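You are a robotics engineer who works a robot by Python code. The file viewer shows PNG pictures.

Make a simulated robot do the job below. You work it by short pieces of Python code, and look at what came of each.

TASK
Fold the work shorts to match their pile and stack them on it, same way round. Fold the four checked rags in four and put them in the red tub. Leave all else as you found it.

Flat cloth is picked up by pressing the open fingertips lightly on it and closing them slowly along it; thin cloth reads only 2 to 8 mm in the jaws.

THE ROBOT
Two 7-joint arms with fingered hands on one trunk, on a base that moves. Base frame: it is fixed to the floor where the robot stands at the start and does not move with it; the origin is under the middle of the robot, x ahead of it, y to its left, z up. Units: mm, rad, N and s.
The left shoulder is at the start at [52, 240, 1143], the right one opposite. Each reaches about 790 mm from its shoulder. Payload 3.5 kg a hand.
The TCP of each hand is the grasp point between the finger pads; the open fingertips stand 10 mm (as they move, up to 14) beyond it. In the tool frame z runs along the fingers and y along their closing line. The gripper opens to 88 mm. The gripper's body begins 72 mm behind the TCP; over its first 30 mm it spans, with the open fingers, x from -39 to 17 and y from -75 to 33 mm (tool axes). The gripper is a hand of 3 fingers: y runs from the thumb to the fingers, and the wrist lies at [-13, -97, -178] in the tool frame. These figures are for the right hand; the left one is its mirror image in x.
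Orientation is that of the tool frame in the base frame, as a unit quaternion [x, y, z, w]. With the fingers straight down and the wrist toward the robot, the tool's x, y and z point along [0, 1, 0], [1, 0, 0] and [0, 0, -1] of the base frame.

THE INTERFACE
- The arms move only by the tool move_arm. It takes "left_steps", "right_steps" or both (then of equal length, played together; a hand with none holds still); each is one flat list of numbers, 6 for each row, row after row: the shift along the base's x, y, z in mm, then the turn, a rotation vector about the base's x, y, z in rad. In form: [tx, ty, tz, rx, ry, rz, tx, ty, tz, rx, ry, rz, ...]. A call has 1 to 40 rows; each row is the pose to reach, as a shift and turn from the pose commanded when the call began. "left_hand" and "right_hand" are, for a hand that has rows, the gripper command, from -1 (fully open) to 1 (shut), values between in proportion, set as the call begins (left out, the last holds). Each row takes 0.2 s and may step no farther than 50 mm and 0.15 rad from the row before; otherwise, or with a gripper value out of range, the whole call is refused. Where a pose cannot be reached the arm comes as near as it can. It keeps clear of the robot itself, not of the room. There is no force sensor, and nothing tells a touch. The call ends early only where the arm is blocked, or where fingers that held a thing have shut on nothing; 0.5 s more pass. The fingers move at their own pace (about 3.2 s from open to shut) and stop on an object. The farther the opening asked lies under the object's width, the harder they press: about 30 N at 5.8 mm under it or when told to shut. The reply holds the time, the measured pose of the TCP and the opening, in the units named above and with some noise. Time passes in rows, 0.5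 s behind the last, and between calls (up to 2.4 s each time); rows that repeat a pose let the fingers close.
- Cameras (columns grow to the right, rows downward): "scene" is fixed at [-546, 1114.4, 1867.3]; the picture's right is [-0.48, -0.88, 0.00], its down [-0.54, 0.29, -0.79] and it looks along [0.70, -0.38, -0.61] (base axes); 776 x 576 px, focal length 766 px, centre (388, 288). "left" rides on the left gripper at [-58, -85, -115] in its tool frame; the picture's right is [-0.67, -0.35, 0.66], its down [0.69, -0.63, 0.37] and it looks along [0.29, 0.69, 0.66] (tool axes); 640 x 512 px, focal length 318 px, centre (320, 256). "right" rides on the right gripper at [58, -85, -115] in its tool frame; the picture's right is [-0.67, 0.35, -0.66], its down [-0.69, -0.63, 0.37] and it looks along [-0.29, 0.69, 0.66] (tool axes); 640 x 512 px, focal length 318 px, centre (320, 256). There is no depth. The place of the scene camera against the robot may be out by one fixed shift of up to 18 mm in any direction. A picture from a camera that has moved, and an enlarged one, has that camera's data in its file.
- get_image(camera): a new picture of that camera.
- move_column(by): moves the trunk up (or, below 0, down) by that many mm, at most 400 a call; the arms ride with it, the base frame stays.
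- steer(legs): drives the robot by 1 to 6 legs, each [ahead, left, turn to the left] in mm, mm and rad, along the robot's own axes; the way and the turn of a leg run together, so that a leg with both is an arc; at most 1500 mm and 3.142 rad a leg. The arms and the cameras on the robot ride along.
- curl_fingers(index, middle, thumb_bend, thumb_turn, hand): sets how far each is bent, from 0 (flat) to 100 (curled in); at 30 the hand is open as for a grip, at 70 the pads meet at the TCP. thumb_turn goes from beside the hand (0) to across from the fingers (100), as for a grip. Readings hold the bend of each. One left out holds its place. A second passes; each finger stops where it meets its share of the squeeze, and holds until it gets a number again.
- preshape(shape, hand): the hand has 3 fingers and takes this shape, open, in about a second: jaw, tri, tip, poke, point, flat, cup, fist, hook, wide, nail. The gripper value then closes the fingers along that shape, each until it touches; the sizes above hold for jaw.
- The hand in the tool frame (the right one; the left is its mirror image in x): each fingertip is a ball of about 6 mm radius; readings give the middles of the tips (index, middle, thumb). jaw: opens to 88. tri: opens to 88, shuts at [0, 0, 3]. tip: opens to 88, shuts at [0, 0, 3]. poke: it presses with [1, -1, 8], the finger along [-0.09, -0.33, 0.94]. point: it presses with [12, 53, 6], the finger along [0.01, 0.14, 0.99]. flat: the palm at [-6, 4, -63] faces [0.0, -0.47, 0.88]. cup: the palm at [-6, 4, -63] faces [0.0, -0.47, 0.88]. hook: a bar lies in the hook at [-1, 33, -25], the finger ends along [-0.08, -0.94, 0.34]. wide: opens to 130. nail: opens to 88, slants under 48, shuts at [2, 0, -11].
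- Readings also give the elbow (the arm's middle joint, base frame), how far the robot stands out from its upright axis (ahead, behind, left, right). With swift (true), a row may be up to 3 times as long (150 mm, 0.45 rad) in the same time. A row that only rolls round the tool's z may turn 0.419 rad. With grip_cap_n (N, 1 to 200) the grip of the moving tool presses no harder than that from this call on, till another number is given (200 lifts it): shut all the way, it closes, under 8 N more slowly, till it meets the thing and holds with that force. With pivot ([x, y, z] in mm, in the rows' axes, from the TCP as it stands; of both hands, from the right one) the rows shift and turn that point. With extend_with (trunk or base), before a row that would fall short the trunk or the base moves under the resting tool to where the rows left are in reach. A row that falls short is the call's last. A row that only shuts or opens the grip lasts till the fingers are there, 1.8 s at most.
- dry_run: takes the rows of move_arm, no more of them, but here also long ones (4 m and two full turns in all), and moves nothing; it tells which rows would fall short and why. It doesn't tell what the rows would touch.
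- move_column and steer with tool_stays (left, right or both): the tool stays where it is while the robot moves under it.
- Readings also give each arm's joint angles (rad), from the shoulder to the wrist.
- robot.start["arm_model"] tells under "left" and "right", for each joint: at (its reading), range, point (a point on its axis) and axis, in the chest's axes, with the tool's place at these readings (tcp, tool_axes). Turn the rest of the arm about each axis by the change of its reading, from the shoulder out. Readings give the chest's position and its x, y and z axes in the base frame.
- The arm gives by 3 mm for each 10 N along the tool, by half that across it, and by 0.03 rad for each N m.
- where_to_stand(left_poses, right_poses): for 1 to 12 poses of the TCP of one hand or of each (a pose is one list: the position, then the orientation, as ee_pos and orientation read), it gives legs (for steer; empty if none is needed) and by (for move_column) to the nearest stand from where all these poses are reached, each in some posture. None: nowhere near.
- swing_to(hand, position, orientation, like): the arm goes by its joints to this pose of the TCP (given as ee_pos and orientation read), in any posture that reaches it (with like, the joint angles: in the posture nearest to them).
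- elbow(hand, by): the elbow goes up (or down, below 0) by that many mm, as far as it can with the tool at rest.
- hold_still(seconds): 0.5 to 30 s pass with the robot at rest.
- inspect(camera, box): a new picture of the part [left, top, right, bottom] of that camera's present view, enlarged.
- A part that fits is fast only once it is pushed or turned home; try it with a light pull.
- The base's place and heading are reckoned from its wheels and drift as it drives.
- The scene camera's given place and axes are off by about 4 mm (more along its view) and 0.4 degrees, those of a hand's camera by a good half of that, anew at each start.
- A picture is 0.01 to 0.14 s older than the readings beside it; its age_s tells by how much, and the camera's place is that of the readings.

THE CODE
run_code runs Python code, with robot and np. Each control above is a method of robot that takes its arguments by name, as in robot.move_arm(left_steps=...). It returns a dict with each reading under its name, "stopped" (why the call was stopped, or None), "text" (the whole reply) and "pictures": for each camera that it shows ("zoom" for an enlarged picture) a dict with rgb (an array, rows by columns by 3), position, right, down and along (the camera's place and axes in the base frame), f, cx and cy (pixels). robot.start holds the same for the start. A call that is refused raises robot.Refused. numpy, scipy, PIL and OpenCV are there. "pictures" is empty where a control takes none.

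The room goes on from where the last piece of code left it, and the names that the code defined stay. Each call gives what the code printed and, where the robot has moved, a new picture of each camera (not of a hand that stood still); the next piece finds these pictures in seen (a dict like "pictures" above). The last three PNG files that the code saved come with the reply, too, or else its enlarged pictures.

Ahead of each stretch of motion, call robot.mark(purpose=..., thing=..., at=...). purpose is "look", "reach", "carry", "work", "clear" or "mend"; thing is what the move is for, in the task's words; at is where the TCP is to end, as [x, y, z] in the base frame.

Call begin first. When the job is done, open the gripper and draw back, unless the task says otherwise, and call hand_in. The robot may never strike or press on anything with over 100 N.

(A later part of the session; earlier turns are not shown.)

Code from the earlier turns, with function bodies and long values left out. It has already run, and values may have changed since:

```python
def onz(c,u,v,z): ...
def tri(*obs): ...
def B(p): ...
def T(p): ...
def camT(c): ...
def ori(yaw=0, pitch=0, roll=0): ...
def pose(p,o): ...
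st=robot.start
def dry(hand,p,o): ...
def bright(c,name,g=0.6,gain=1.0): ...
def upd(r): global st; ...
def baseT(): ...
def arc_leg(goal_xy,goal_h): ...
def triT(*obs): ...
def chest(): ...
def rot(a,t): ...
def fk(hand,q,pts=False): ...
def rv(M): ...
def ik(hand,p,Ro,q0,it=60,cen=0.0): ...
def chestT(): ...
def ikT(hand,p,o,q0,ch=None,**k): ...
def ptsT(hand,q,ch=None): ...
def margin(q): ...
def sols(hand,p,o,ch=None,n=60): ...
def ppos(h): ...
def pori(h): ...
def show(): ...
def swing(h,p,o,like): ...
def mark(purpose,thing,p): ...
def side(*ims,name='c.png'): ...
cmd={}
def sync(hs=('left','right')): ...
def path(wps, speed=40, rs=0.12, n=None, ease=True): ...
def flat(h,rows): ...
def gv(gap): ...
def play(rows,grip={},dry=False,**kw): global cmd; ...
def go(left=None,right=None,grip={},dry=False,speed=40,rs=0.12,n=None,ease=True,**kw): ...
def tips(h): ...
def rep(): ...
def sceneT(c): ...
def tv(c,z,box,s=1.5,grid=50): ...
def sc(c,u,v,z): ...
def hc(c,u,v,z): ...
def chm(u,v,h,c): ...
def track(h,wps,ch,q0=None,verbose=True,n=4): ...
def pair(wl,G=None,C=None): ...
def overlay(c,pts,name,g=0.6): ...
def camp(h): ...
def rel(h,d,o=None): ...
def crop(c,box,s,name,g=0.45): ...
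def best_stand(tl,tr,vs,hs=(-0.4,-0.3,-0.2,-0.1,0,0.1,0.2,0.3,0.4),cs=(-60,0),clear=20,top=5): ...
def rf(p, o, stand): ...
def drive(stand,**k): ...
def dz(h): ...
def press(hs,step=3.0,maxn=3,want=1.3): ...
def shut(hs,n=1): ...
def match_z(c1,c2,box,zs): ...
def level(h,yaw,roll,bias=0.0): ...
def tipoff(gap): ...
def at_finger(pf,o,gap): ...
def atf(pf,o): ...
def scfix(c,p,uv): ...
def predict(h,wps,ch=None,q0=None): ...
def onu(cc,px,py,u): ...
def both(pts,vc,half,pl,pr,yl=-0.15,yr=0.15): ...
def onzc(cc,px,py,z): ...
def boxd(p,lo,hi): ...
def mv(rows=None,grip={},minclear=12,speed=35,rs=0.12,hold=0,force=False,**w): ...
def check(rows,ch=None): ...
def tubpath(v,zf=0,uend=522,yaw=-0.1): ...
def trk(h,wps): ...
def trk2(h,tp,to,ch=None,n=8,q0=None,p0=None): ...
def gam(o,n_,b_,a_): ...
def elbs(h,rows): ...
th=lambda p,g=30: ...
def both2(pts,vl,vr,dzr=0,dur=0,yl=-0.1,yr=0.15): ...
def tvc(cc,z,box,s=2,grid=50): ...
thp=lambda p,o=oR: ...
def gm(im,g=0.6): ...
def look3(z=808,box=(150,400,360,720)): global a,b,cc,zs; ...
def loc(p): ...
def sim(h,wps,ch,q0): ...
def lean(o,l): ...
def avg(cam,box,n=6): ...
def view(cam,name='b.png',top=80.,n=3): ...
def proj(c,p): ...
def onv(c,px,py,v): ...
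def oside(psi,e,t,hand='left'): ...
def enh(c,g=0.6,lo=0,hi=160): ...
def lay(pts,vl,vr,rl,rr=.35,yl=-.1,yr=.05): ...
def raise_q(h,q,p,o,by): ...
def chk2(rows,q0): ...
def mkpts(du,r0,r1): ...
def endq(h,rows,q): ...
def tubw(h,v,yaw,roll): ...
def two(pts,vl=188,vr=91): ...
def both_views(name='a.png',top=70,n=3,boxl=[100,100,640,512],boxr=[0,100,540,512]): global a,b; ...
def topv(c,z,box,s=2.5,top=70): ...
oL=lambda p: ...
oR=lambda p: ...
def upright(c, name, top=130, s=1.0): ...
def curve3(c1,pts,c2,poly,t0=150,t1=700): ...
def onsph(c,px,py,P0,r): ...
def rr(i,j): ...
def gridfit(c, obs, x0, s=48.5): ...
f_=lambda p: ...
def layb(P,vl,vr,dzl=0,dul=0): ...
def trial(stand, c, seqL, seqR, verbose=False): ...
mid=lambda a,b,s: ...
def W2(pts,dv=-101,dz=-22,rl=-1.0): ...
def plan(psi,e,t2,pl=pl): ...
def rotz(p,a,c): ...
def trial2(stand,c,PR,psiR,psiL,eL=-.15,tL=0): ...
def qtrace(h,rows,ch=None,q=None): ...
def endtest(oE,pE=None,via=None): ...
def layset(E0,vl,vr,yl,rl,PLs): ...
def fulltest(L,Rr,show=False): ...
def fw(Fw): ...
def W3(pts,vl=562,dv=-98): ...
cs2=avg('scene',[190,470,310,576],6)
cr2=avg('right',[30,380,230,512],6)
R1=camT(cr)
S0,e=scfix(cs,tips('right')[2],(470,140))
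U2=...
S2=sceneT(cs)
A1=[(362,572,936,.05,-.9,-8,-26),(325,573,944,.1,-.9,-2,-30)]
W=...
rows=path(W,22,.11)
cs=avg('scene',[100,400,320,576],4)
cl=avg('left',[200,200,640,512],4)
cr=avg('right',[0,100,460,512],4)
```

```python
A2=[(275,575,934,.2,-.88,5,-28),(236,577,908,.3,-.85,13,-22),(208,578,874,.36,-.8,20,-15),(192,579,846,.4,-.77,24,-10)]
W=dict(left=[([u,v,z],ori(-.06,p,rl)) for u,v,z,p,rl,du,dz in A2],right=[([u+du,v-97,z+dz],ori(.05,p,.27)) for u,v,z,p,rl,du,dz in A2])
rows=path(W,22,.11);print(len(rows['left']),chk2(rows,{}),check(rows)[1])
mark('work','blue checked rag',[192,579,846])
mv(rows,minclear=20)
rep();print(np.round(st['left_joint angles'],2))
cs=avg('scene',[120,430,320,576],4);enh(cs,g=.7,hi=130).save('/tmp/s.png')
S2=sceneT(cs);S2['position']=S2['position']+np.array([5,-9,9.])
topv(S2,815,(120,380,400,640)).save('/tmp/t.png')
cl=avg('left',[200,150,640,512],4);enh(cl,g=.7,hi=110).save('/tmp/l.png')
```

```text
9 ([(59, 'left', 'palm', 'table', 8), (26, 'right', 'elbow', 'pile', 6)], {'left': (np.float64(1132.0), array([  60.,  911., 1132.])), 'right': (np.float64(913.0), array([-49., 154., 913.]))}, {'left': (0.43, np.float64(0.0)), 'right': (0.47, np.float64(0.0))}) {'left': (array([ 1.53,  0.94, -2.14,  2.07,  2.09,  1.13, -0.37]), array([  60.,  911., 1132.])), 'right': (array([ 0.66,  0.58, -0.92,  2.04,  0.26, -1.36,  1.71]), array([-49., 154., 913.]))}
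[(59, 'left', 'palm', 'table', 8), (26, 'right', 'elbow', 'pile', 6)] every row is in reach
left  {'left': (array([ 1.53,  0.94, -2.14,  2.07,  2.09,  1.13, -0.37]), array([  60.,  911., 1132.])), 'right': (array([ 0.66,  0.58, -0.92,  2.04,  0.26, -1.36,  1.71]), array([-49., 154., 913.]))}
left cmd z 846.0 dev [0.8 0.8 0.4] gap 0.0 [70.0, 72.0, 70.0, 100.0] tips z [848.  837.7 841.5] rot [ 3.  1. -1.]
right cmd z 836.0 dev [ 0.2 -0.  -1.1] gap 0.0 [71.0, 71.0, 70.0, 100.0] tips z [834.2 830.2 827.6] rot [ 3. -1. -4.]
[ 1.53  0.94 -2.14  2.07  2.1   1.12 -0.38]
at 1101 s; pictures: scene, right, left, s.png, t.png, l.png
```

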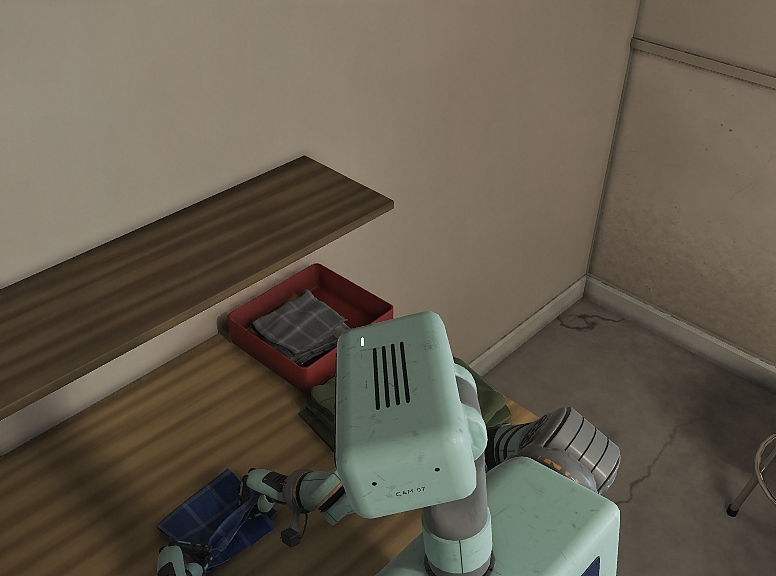

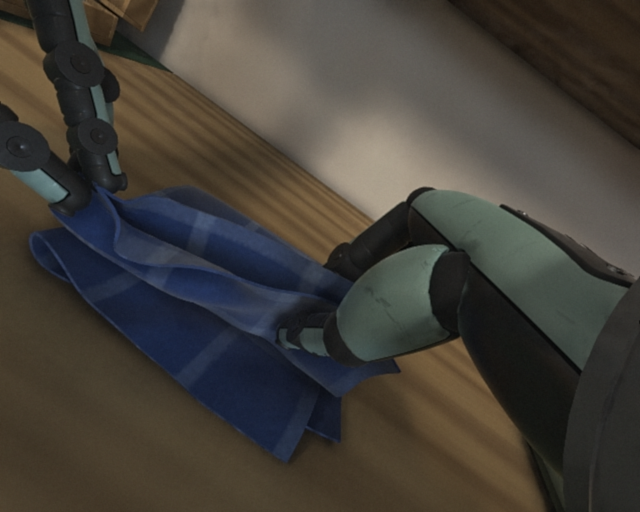

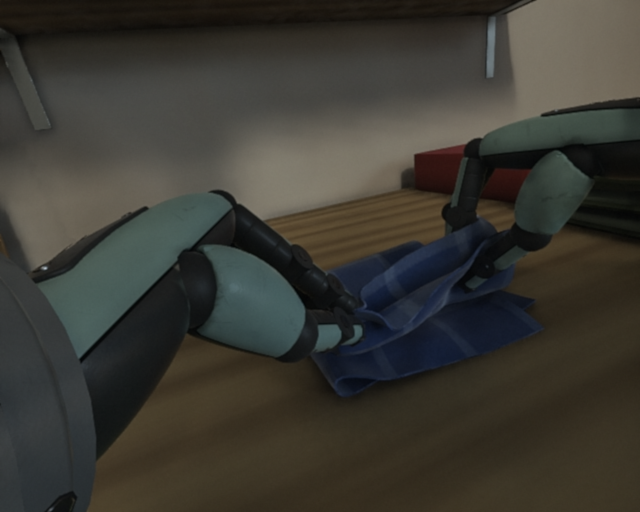

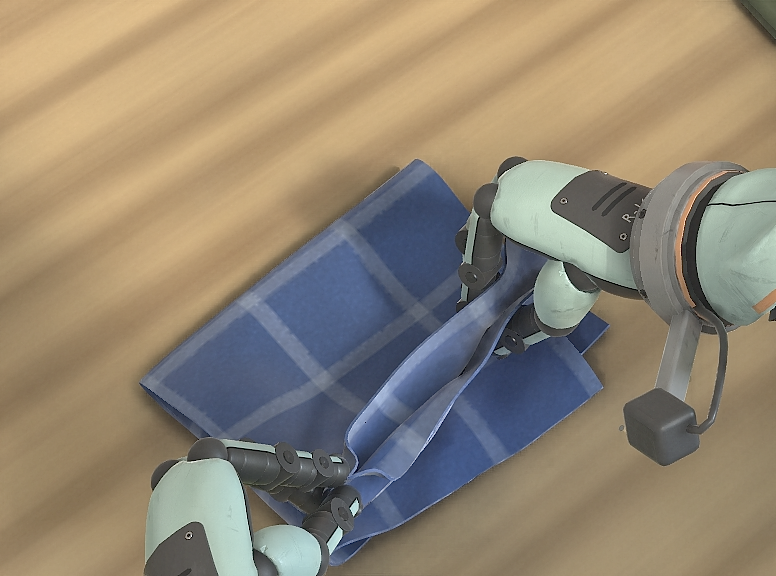

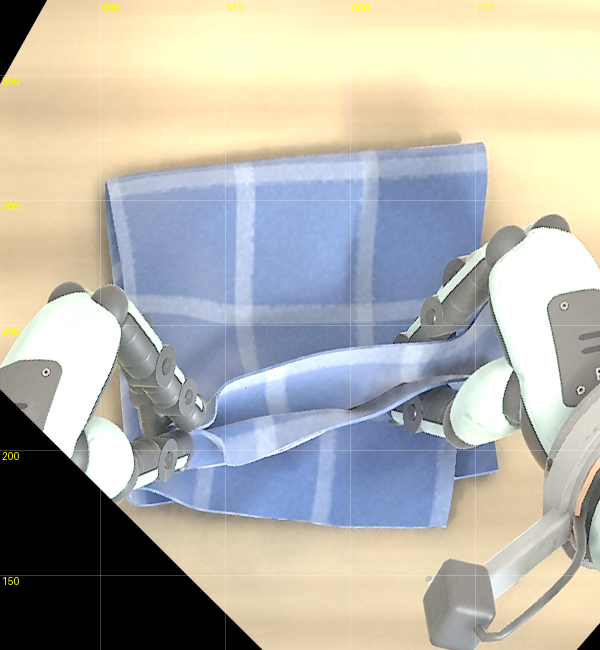

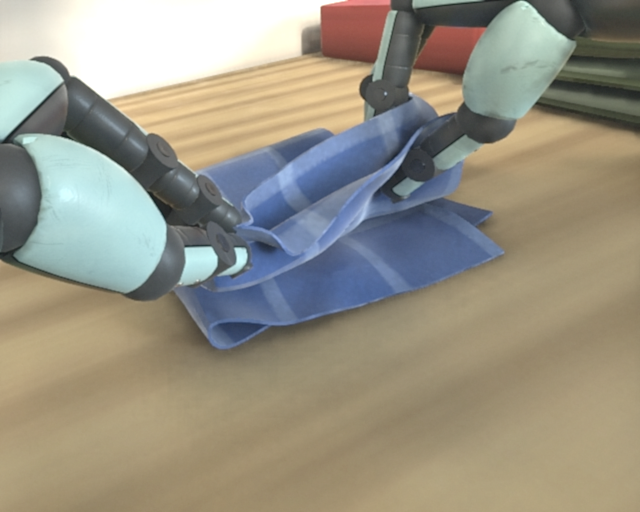

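```python
mark('work','blue checked rag',[183,581,846])
mv(left=[([183,581,846],cmd['left'][1])],right=[([206,483,836],cmd['right'][1])],speed=12,minclear=15)
W=dict(left=[([172,598,860],ori(-.06,.4,-.77)),([175,615,915],ori(-.06,.3,-.6))],right=[([186,478,850],ori(.05,.4,.27)),([185,462,915],ori(.1,.25,.3))])
rows=path(W,22,.1);print(chk2(rows,{}))
mark('clear','blue checked rag',[175,615,915])
mv(rows,grip={'left':gv(30),'right':gv(30)},hold=5,minclear=12,grip_cap_n=200)
rep();print(np.round(st['left_joint angles'],2),np.round(st['right_joint angles'],2))
cs=avg('scene',[120,430,320,576],4);enh(cs,g=.7,hi=130).save('/tmp/s.png')
cl=avg('left',[200,150,640,512],4);enh(cl,g=.7,hi=110).save('/tmp/l.png')
cr=avg('right',[0,150,440,512],4);enh(cr,g=.7,hi=110).save('/tmp/r.png')
```

```text
[(59, 'left', 'palm', 'table', 0), (29, 'right', 'fore', 'pile', 0)] every row is in reach
left  {'left': (array([ 1.52,  0.95, -2.14,  2.09,  2.08,  1.14, -0.39]), array([  57.,  914., 1131.])), 'right': (array([ 0.64,  0.57, -0.92,  2.06,  0.24, -1.38,  1.7 ]), array([-56., 154., 908.]))}
([(64, 'left', 'palm', 'table', 0), (33, 'right', 'fore', 'pile', 0)], {'left': (np.float64(1135.0), array([  33.,  932., 1228.])), 'right': (np.float64(906.0), array([-33., 137., 938.]))}, {'left': (0.17, np.float64(0.0)), 'right': (0.24, np.float64(0.1))})
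[(59, 'left', 'palm', 'table', 0), (29, 'right', 'fore', 'pile', 4)] every row is in reach
left  {'left': (array([ 1.87,  1.13, -2.26,  2.34,  2.5 ,  1.03, -0.55]), array([  33.,  932., 1228.])), 'right': (array([ 0.72,  0.65, -0.71,  2.27,  0.79, -1.67,  1.67]), array([-33., 137., 938.]))}
left cmd z 915.0 dev [ 0.1  1.5 -0.3] gap 30.3 [56.0, 56.0, 57.0, 100.0] tips z [921.5 913.4 905.8] rot [ 0. -2. -5.]
right cmd z 915.0 dev [ 1.2  0.  -1.3] gap 31.2 [57.0, 56.0, 56.0, 100.0] tips z [917.2 913.3 906.3] rot [-0. -0.  0.]
[ 1.87  1.14 -2.26  2.36  2.5   1.03 -0.57] [ 0.72  0.66 -0.71  2.28  0.79 -1.67  1.68]
at 1106 s; pictures: scene, right, left, s.png, l.png, r.png
```

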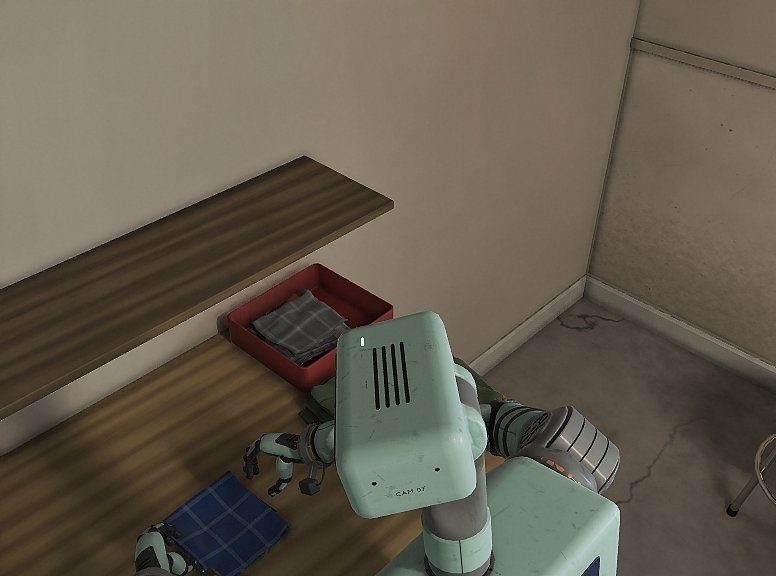

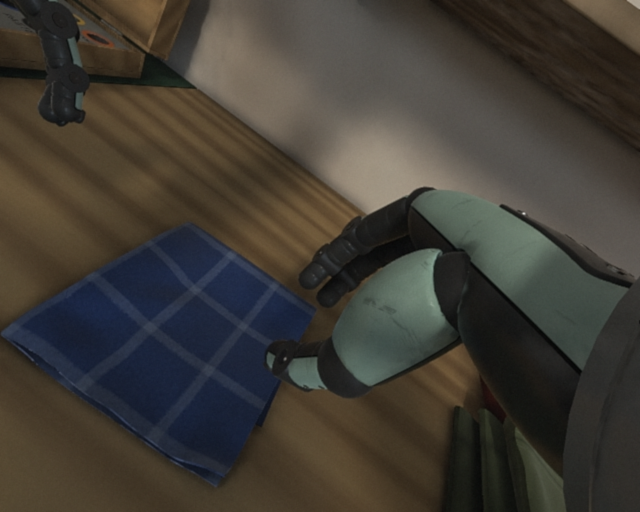

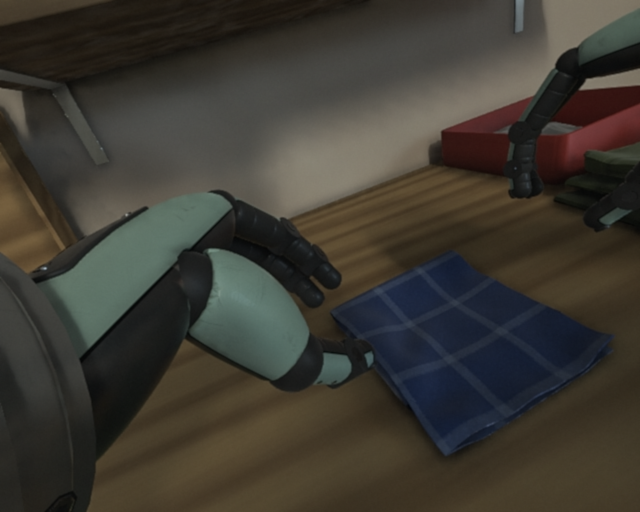

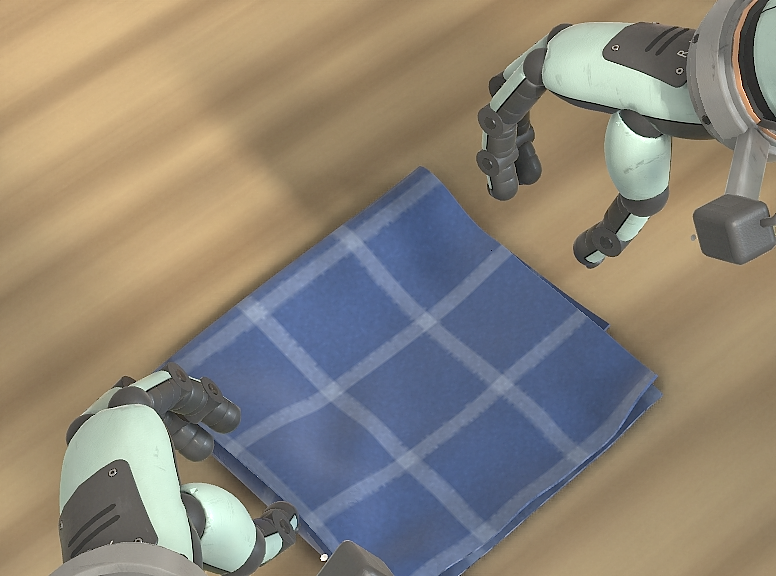

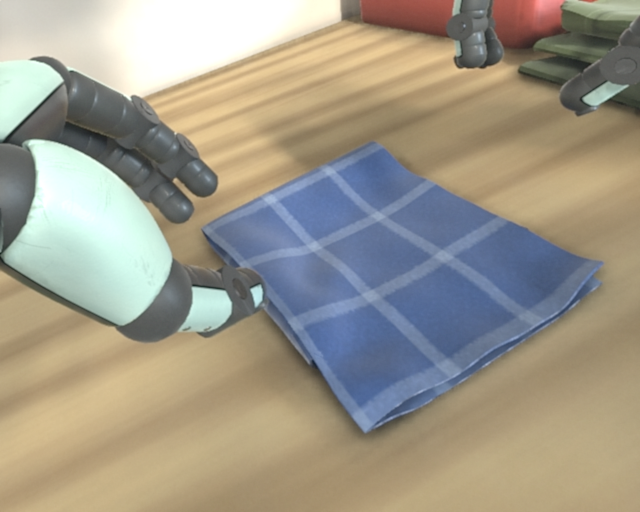

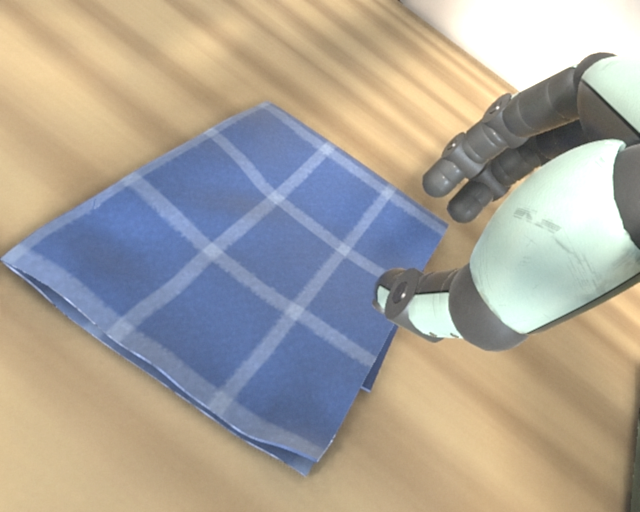

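```python
L1=camT(cl);R1=camT(cr);S2=sceneT(cs);S2['position']=S2['position']+np.array([5,-9,9.])
for nm,a,b in[('foldL',(203,230),(268,102)),('f48',(268,195),(331,143)),('f97',(327,166),(394,185)),('foldR',(375,142),(447,226)),('M',(366,432),(2,262)),('B',(603,263),(317,461)),('A',(601,282),(305,475))]:
    print(nm,tri((L1,*a),(R1,*b)))
print('C',onz(R1,368,392,804).round(),'Mp',onz(L1,311,364,806).round(),'foldR',tri((S2,423,167),(R1,447,226)))
oPl=ori(-.08,.06,-.28);oPr=ori(.28,.06,.28)
for q in sols('left',[295,568,880],oPl)[:5]:print(q.round(2),ptsT('left',q)[3].round())
```

```text
foldL (array([298.6, 592.6, 820.3]), [1.2, 1.2])
f48 (array([296.3, 541.7, 825.8]), [1.2, 1.2])
f97 (array([297.4, 492.5, 827. ]), [1.8, 1.8])
foldR (array([298.8, 448.9, 826. ]), [0.6, 0.6])
M (array([144.1, 585. , 815.9]), [0.7, 0.7])
B (array([151.1, 446.2, 819.8]), [0.4, 0.4])
A (array([150. , 446. , 807.9]), [0.7, 0.7])
C [193. 439. 804.] Mp [186. 584. 806.] foldR (array([320.2, 446.2, 809.8]), [0.8, 0.8])
[ 1.15  0.76 -1.04  1.74  1.03 -1.26  1.64] [  51.  887. 1040.]
[ 1.72  0.84 -1.81  1.74  0.96 -0.81  2.05] [  82.  863. 1181.]
[ 0.78  0.3  -0.39  1.72  0.86 -1.67  1.21] [ -6. 801. 915.]
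[ 2.03  0.69 -2.26  1.73  0.72 -0.55  2.48] [  85.  801. 1251.]
[ 2.16  0.55 -2.47  1.73  0.47 -0.44  2.87] [  80.  758. 1276.]
at 1106 s; pictures: none, as the robot has not moved
```

```python
q0=np.array(st['left_joint angles']);pA=np.array([287,570,885.]);cp,cR=chestT()
for like in([1.3,.8,-1.25,1.74,1.0,-1.15,1.75],[1.6,.84,-1.65,1.74,1.0,-.9,1.95]):
    qg,e_,a_=ikT('left',pA,oPl,np.array(like),None);print(qg.round(2),round(e_,2),ptsT('left',qg)[3].round())
    for s in np.linspace(0,1,7):
        q=q0+(qg-q0)*s;t_,Rr_=fk('left',q)[:2];print('  ',(cR@t_+cp).round(),(cR@Rr_)[:,2].round(2),ptsT('left',q)[5].round(),(cR@(t_+Rr_@np.array([-58,-92,-122]))+cp).round())
print('right cam',ppos('right')+pori('right').apply([58,-92,-122]))
```

```text
[ 1.3   0.84 -1.24  1.79  1.04 -1.16  1.76] 0.0 [  61.  896. 1083.]
   [173. 615. 918.] [ 0.21 -0.58 -0.79] [  46.  734. 1022.] [  47.  644. 1017.]
   [142. 538. 938.] [-0.06 -0.75 -0.66] [  71.  710. 1020.] [  42.  625. 1034.]
   [108. 501. 938.] [-0.32 -0.7  -0.63] [  94.  686. 1021.] [  45.  613. 1039.]
   [101. 493. 918.] [-0.44 -0.56 -0.7 ] [ 117.  665. 1025.] [  58.  598. 1036.]
   [134. 502. 892.] [-0.4  -0.43 -0.81] [ 139.  649. 1032.] [  83.  578. 1027.]
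   [202. 525. 877.] [-0.23 -0.34 -0.91] [ 162.  640. 1039.] [ 126.  560. 1017.]
   [287. 570. 885.] [ 0.04 -0.28 -0.96] [ 186.  640. 1046.] [ 186.  556. 1013.]
[ 1.61  0.88 -1.65  1.79  0.99 -0.92  1.97] 0.0 [  76.  881. 1158.]
   [173. 615. 918.] [ 0.21 -0.58 -0.79] [  46.  734. 1022.] [  47.  644. 1017.]
   [150. 550. 937.] [-0.03 -0.75 -0.67] [  72.  718. 1021.] [  47.  632. 1034.]
   [123. 520. 934.] [-0.29 -0.71 -0.64] [  97.  701. 1022.] [  54.  623. 1040.]
   [116. 516. 912.] [-0.42 -0.57 -0.7 ] [ 121.  684. 1026.] [  69.  610. 1037.]
   [144. 527. 885.] [-0.41 -0.43 -0.81] [ 143.  667. 1031.] [  95.  591. 1027.]
   [205. 546. 870.] [-0.25 -0.33 -0.91] [ 165.  652. 1038.] [ 133.  571. 1015.]
   [287. 570. 885.] [ 0.04 -0.28 -0.96] [ 186.  640. 1046.] [ 186.  556. 1013.]
right cam [  62.64  469.1  1020.44]
at 1106 s; pictures: none, as the robot has not moved
```

```python
mark('reach','blue checked rag',[293,472,880])
mv(right=[([293,470,880],oPr)],grip={'right':gv(46)},speed=33,minclear=20)
qg,e_,a_=ikT('left',pA,oPl,np.array([1.6,.84,-1.65,1.74,1.0,-.9,1.95]),None)
mark('reach','blue checked rag',pA)
r=swing('left',pA,oPl,qg);sync(['left']);print(r['stopped'],np.round(st['left_joint angles'],2),ppos('left'))
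cl=avg('left',[250,200,640,512],4);enh(cl,g=.7,hi=110).save('/tmp/l.png')
cr=avg('right',[0,200,400,512],4);enh(cr,g=.7,hi=110).save('/tmp/r.png')
```

```text
None [ 1.58  0.88 -1.6   1.81  1.   -0.97  1.96] [287.58 570.34 885.3 ]
at 1110 s; pictures: scene, right, left, l.png, r.png
```

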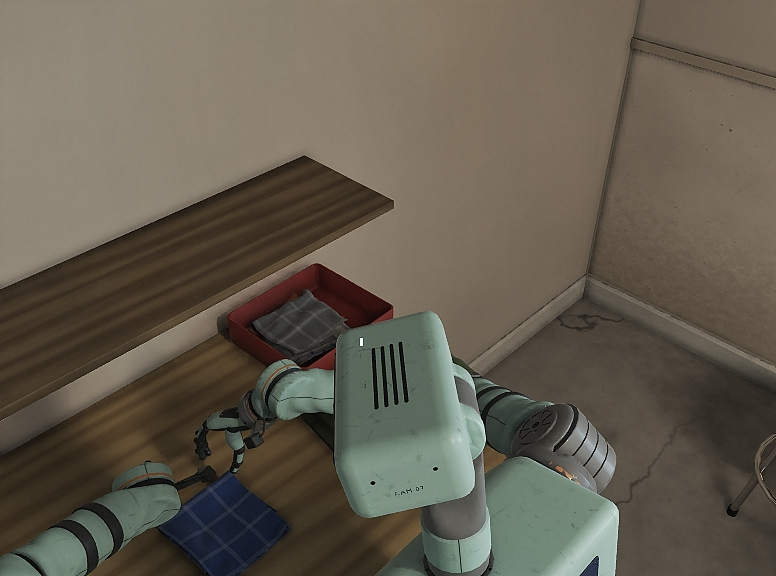

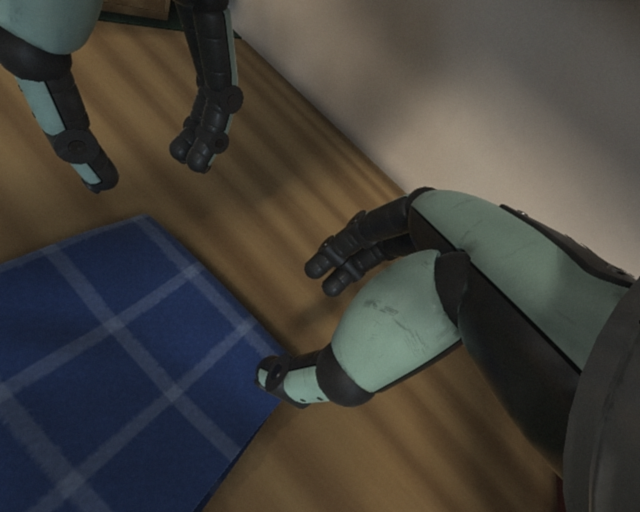

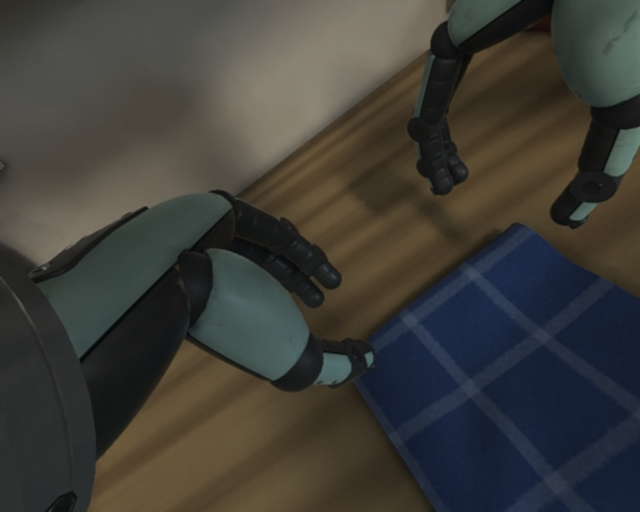

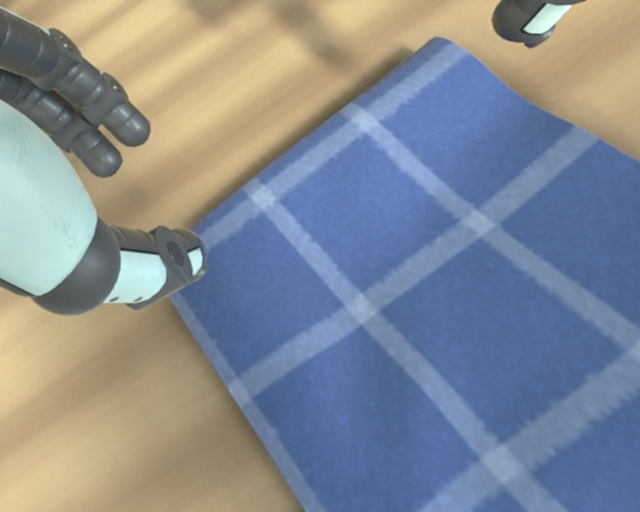

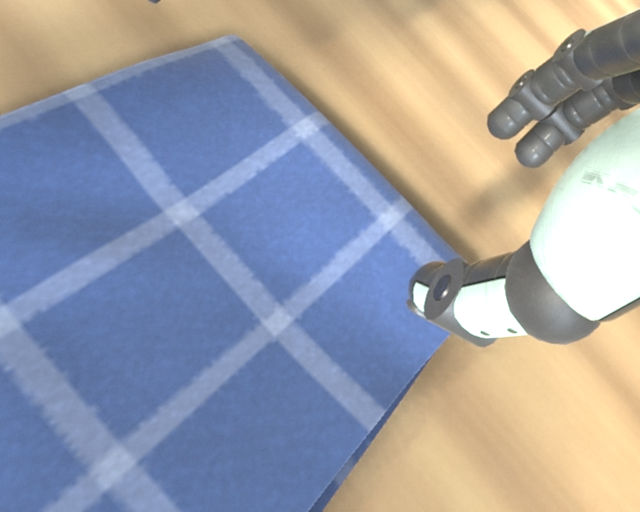

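```python
L1=camT(cl);R1=camT(cr)
a48=tri((L1,250,182),(R1,319,113));a97=tri((L1,351,105),(R1,403,200));print(a48,a97,tri((L1,262,196),(R1,306,128)),tri((L1,363,120),(R1,390,218)),tri((L1,362,310),(R1,182,213)))
print(onz(L1,440,37,820).round(),onz(R1,235,36,816).round())
ap=lambda v:a48[0][0]+(a97[0][0]-a48[0][0])*(v-a48[0][1])/(a97[0][1]-a48[0][1])+4
print(ap(568),ap(472))
```

```text
(array([300. , 539.5, 832.6]), [0.1, 0.1]) (array([299.8, 492.7, 834. ]), [0.1, 0.1]) (array([295.3, 539. , 827. ]), [0.4, 0.4]) (array([296. , 491.7, 826.1]), [0.6, 0.6]) (array([247.7, 537.6, 817.6]), [0.4, 0.4])
[309. 444. 820.] [306. 596. 816.]
304.12179487179486 303.71153846153845
at 1110 s; pictures: none, as the robot has not moved
```

```python
pL=np.array([290,568,813.2]);pR=np.array([293,472,814.5])
mark('reach','blue checked rag',pL)
mv(left=[(pL+[0,0,35],oPl),(pL,oPl)],right=[(pR+[0,0,35],oPr),(pR,oPr)],grip={'left':gv(46)},speed=14,minclear=8)
rep();print(tips('left').round(),tips('right').round())
cl=avg('left',[250,200,640,512],4);enh(cl,g=.7,hi=110).save('/tmp/l.png')
cr=avg('right',[0,150,400,480],4);enh(cr,g=.7,hi=110).save('/tmp/r.png')
```

```text
left cmd z 813.2 dev [-1.2 -0.1  1. ] gap 44.7 [50.0, 49.0, 50.0, 100.0] tips z [814.9 809.5 809.8] rot [ 3. -0. -0.]
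right cmd z 814.5 dev [ 0.2 -1.2  0.6] gap 44.7 [49.0, 49.0, 50.0, 100.0] tips z [815.  811.3 812. ] rot [-3. -2. -3.]
[[318. 560. 815.]
 [319. 573. 809.]
 [260. 569. 810.]] [[319. 484. 815.]
 [323. 471. 811.]
 [265. 464. 812.]]
at 1112 s; pictures: scene, right, left, l.png, r.png
```

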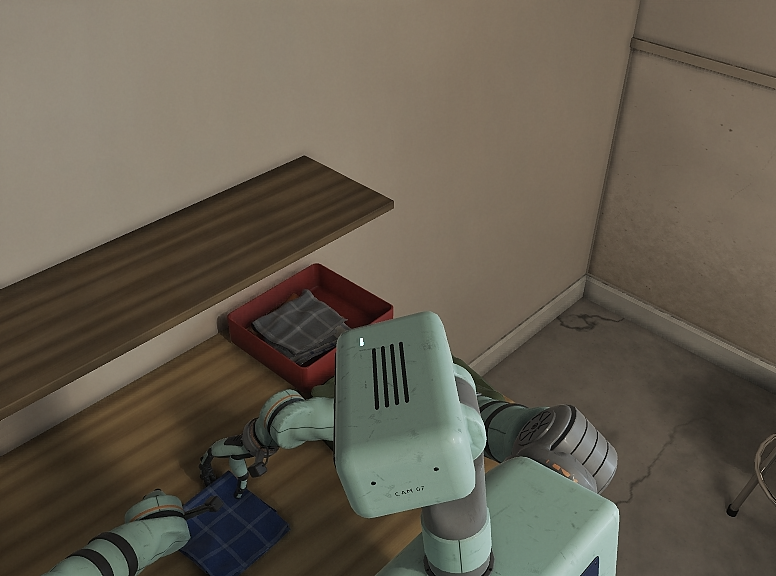

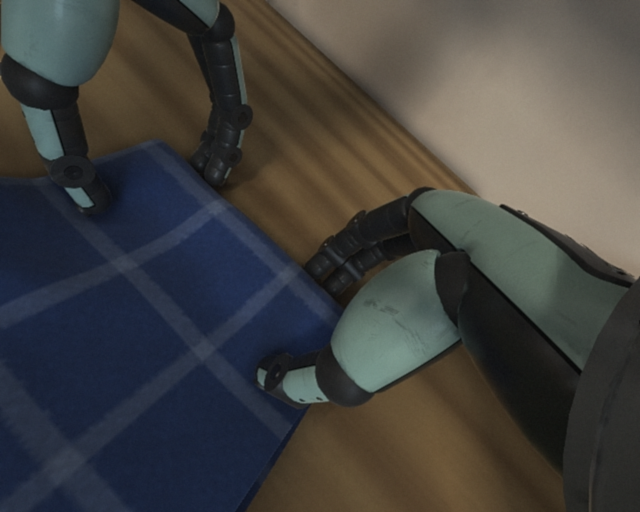

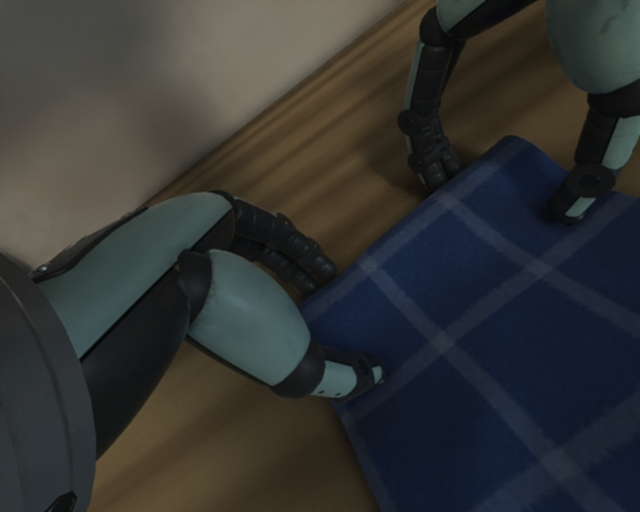

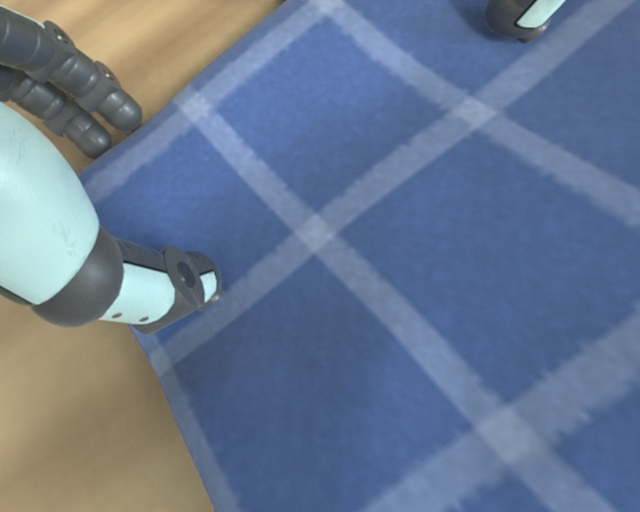

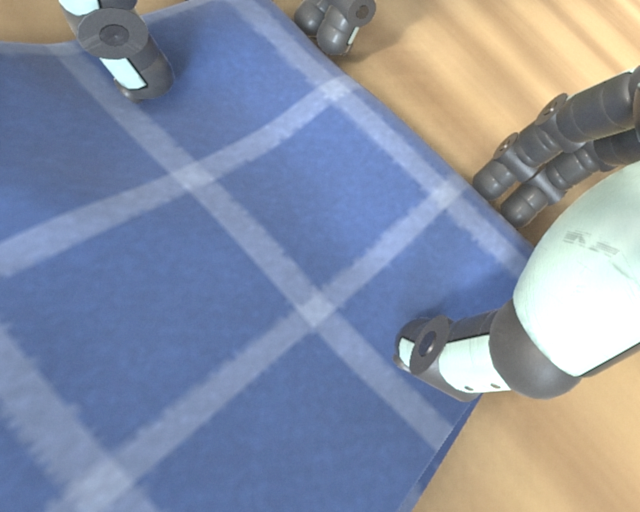

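```python
rl_,rr_=rel('left',[0,0,-1.2]),rel('right',[0,0,-1.8])
play({'left':[rl_]*7,'right':[rr_]*7},{'left':1,'right':1})
rep();print(tips('left').round(),tips('right').round())
cl=avg('left',[250,170,640,512],4);enh(cl,g=.7,hi=110).save('/tmp/l.png')
cr=avg('right',[0,120,400,480],4);enh(cr,g=.7,hi=110).save('/tmp/r.png')
cs=avg('scene',[140,440,320,576],4);enh(cs,g=.7,hi=130).save('/tmp/s.png')
```

```text
left cmd z 812.0 dev [-1.  -1.3  1.9] gap 2.7 [68.0, 69.0, 65.0, 100.0] tips z [811.5 807.8 809.6] rot [ 2.  1. -2.]
right cmd z 812.7 dev [-0.1 -0.3  2.2] gap 11.7 [68.0, 69.0, 59.0, 100.0] tips z [814.1 808.4 811.4] rot [-0.  1. -2.]
[[294. 560. 812.]
 [294. 574. 808.]
 [274. 565. 810.]] [[299. 480. 814.]
 [303. 466. 808.]
 [272. 469. 811.]]
at 1114 s; pictures: scene, right, left, l.png, r.png, s.png
```

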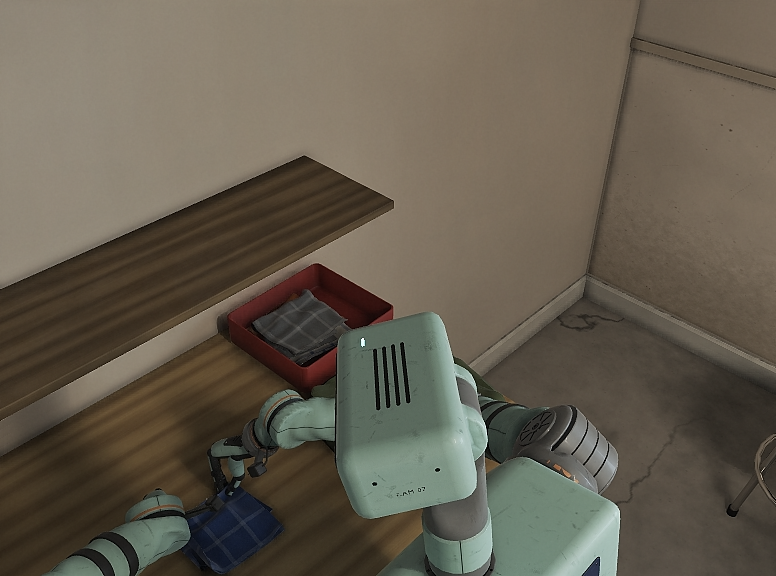

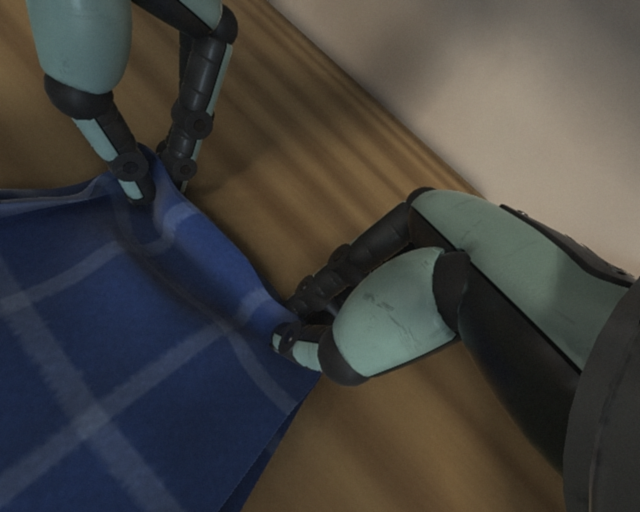

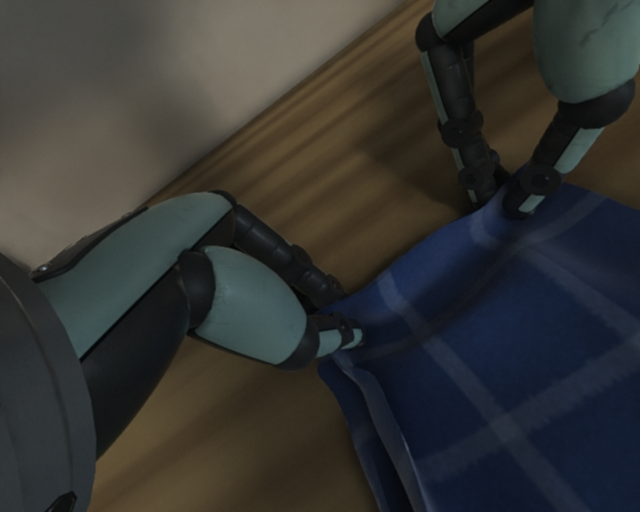

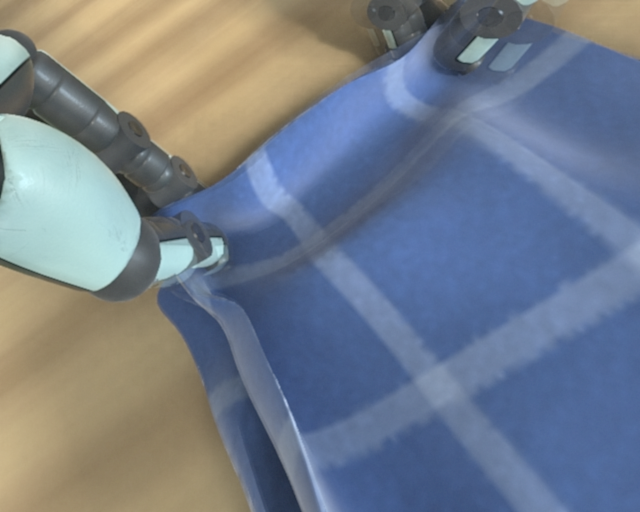

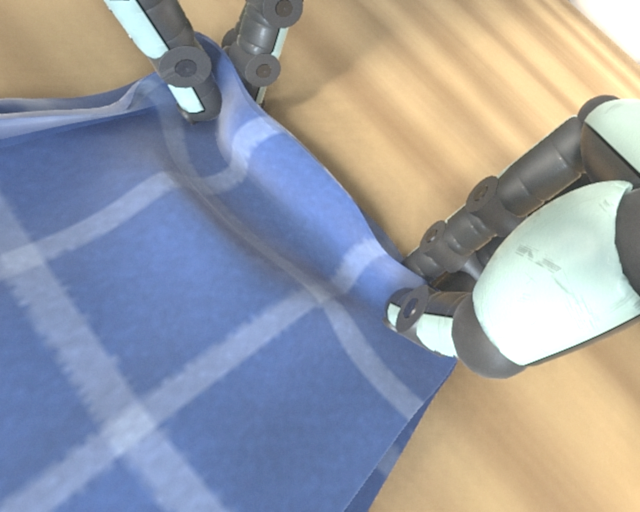

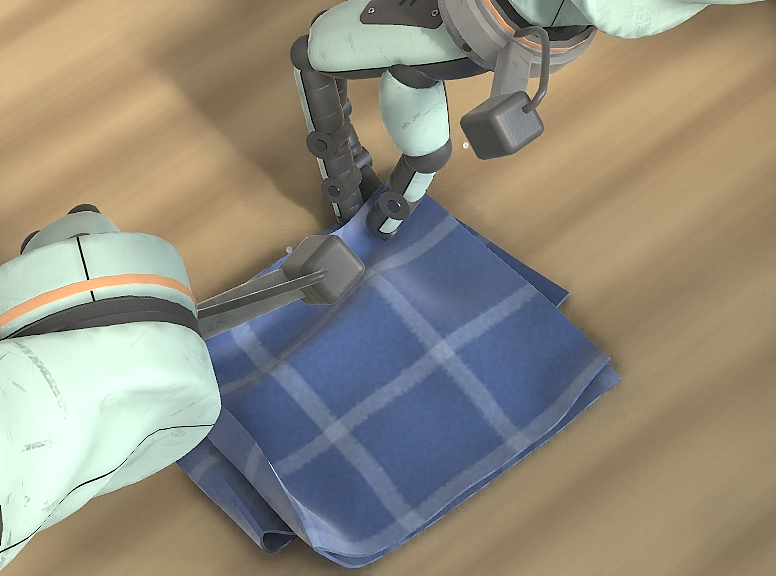

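```python
rep()
print(chestT())
```

```text
left cmd z 812.0 dev [-1.  -1.3  1.9] gap 2.7 [68.0, 69.0, 65.0, 100.0] tips z [811.5 807.8 809.6] rot [ 2.  1. -2.]
right cmd z 812.7 dev [-0.1 -0.3  2.2] gap 11.7 [68.0, 69.0, 59.0, 100.0] tips z [814.1 808.4 811.4] rot [-0.  1. -2.]
(array([-260.87,  519.39, 1137.7 ]), array([[ 0.99,  0.01,  0.15],
       [-0.01,  1.  , -0.  ],
       [-0.15,  0.  ,  0.99]]))
at 1114 s; pictures: none, as the robot has not moved
```

```python
from PIL import Image
for cam in ('left','right','scene'):
    p=robot.get_image(camera=cam)['pictures'][cam]
    Image.fromarray(p['rgb']).save(f'/tmp/n_{cam}.png')
r=robot.dry_run(left_steps=[0,0,1,0,0,0]); print(r['text'][:1500])
```

```text
every row is in reach
left fingertips at the last pose, as now bent (base frame): [[280.0, 1011.0, 811.0], [277.0, 1025.0, 806.0], [267.0, 1012.0, 809.0]]
at 1114 s; pictures: scene, n_left.png, n_right.png, n_scene.png
```

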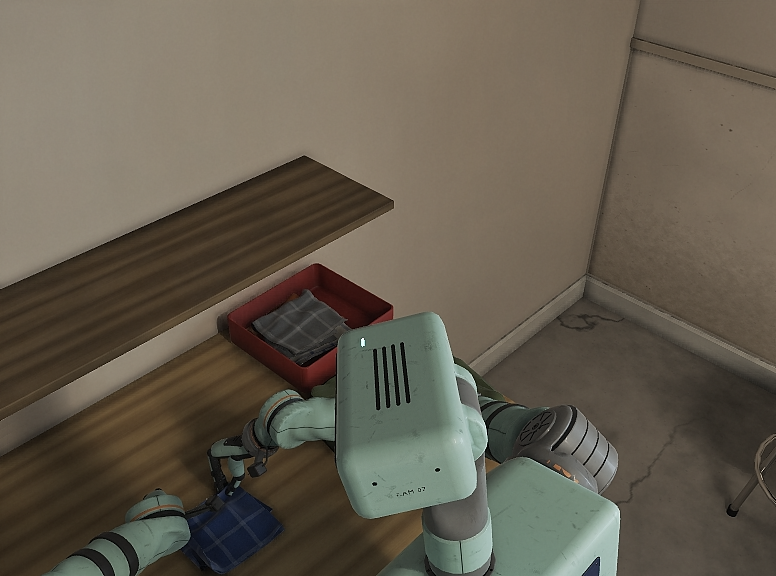

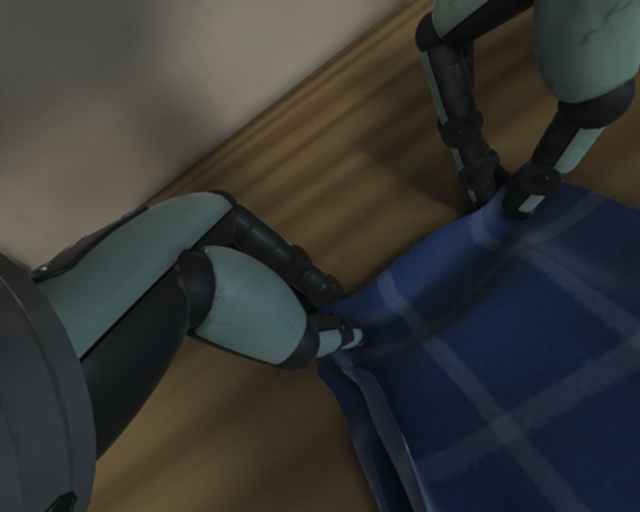

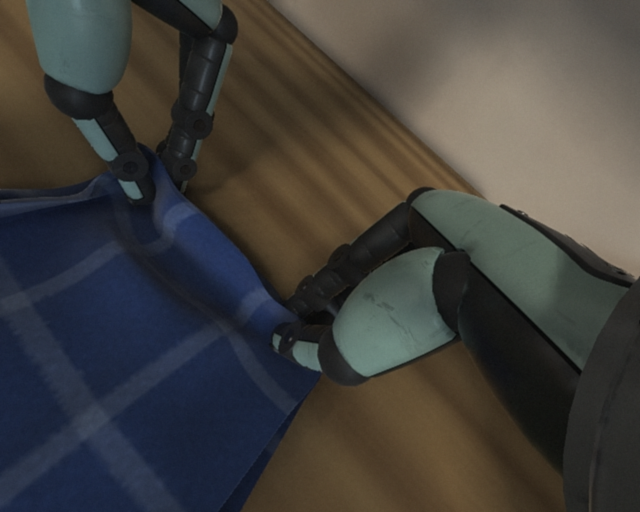

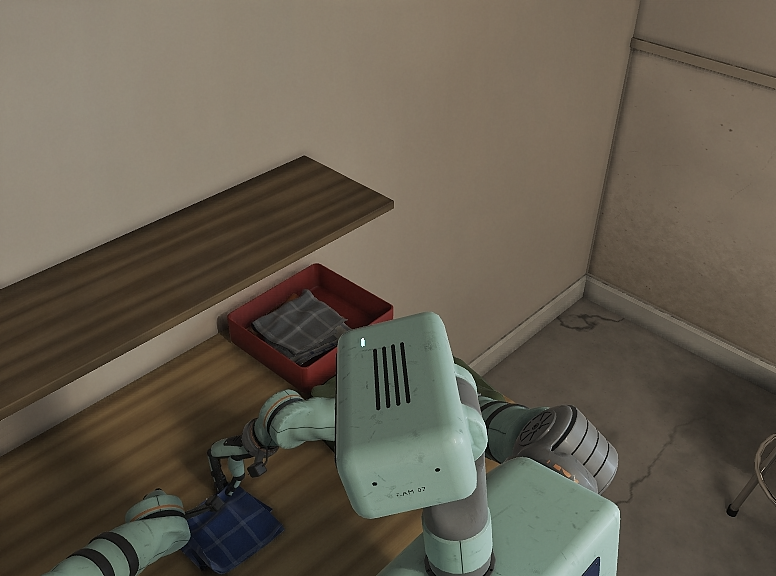

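```python
mark('carry','blue checked rag',[245,520,1055])
ok=mv(left=[([288,568,835],ori(-.09,.1,-.28)),([280,568,875],ori(-.12,.16,-.28))],right=[([290,472,835],ori(.26,.1,.28)),([280,472,875],ori(.24,.16,.28))],speed=20,grip={'left':1,'right':1},grip_cap_n=14)
rep()
```

```text
left cmd z 875.0 dev [-0.8 -0.2 -0.5] gap 0.0 [70.0, 71.0, 70.0, 100.0] tips z [873.1 868.2 869.5] rot [ 1. -1. -4.]
right cmd z 875.0 dev [ 0.6 -0.7 -1.4] gap 0.0 [71.0, 72.0, 64.0, 100.0] tips z [871.6 866.6 869.1] rot [-1.  2. -5.]
at 1116 s; pictures: scene, right, left
```

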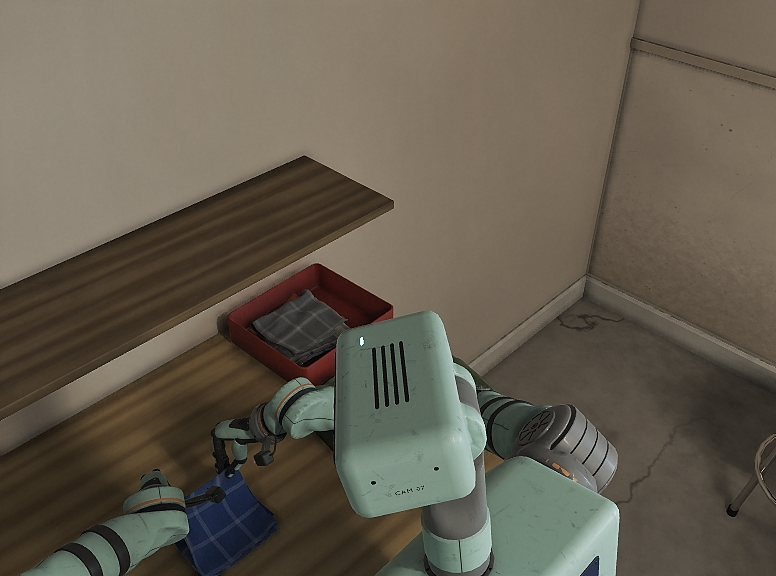

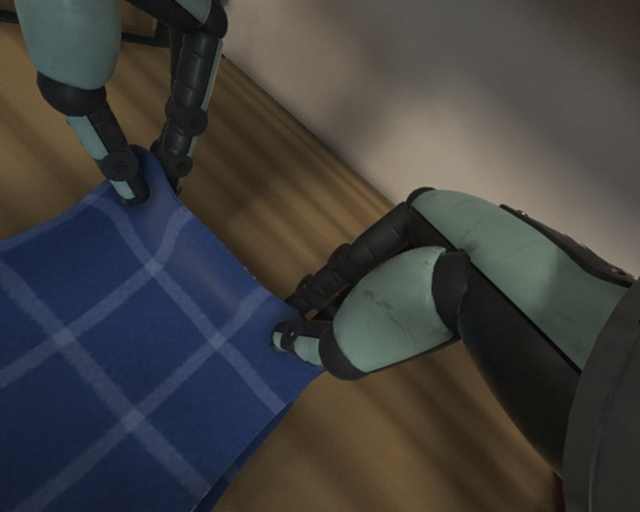

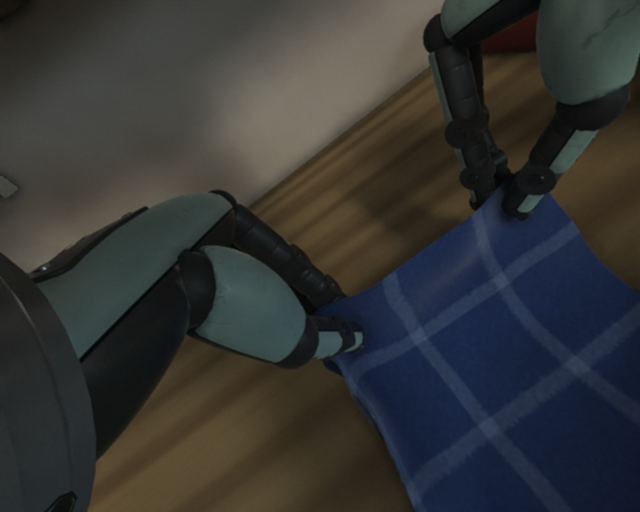

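```python
ok=mv(left=[([262,568,940],ori(-.15,.22,-.28)),([245,568,1055],ori(-.18,.3,-.28))],right=[([262,472,940],ori(.21,.22,.28)),([245,472,1055],ori(.18,.3,.28))],speed=26)
rep()
c=avg('scene',[120,330,340,560],4); Image.fromarray(enh(c,0.7,3,150) if isinstance(enh(c,0.7,3,150),np.ndarray) else np.array(enh(c,0.7,3,150))).save('/tmp/z.png') if False else None
Image.fromarray((255*np.clip((c['rgb']-3)/140,0,1)**.7).astype('u1')).save('/tmp/z.png')
```

```text
left cmd z 1055.0 dev [-0.6 -0.2  0.1] gap 0.0 [71.0, 71.0, 70.0, 100.0] tips z [1054.1 1049.1 1048.5] rot [-1. -1.  0.]
right cmd z 1055.0 dev [ 0.4  0.3 -1.3] gap 0.0 [71.0, 72.0, 64.0, 100.0] tips z [1053.1 1046.6 1047.4] rot [ 3.  1. -3.]
at 1120 s; pictures: scene, right, left, z.png
```

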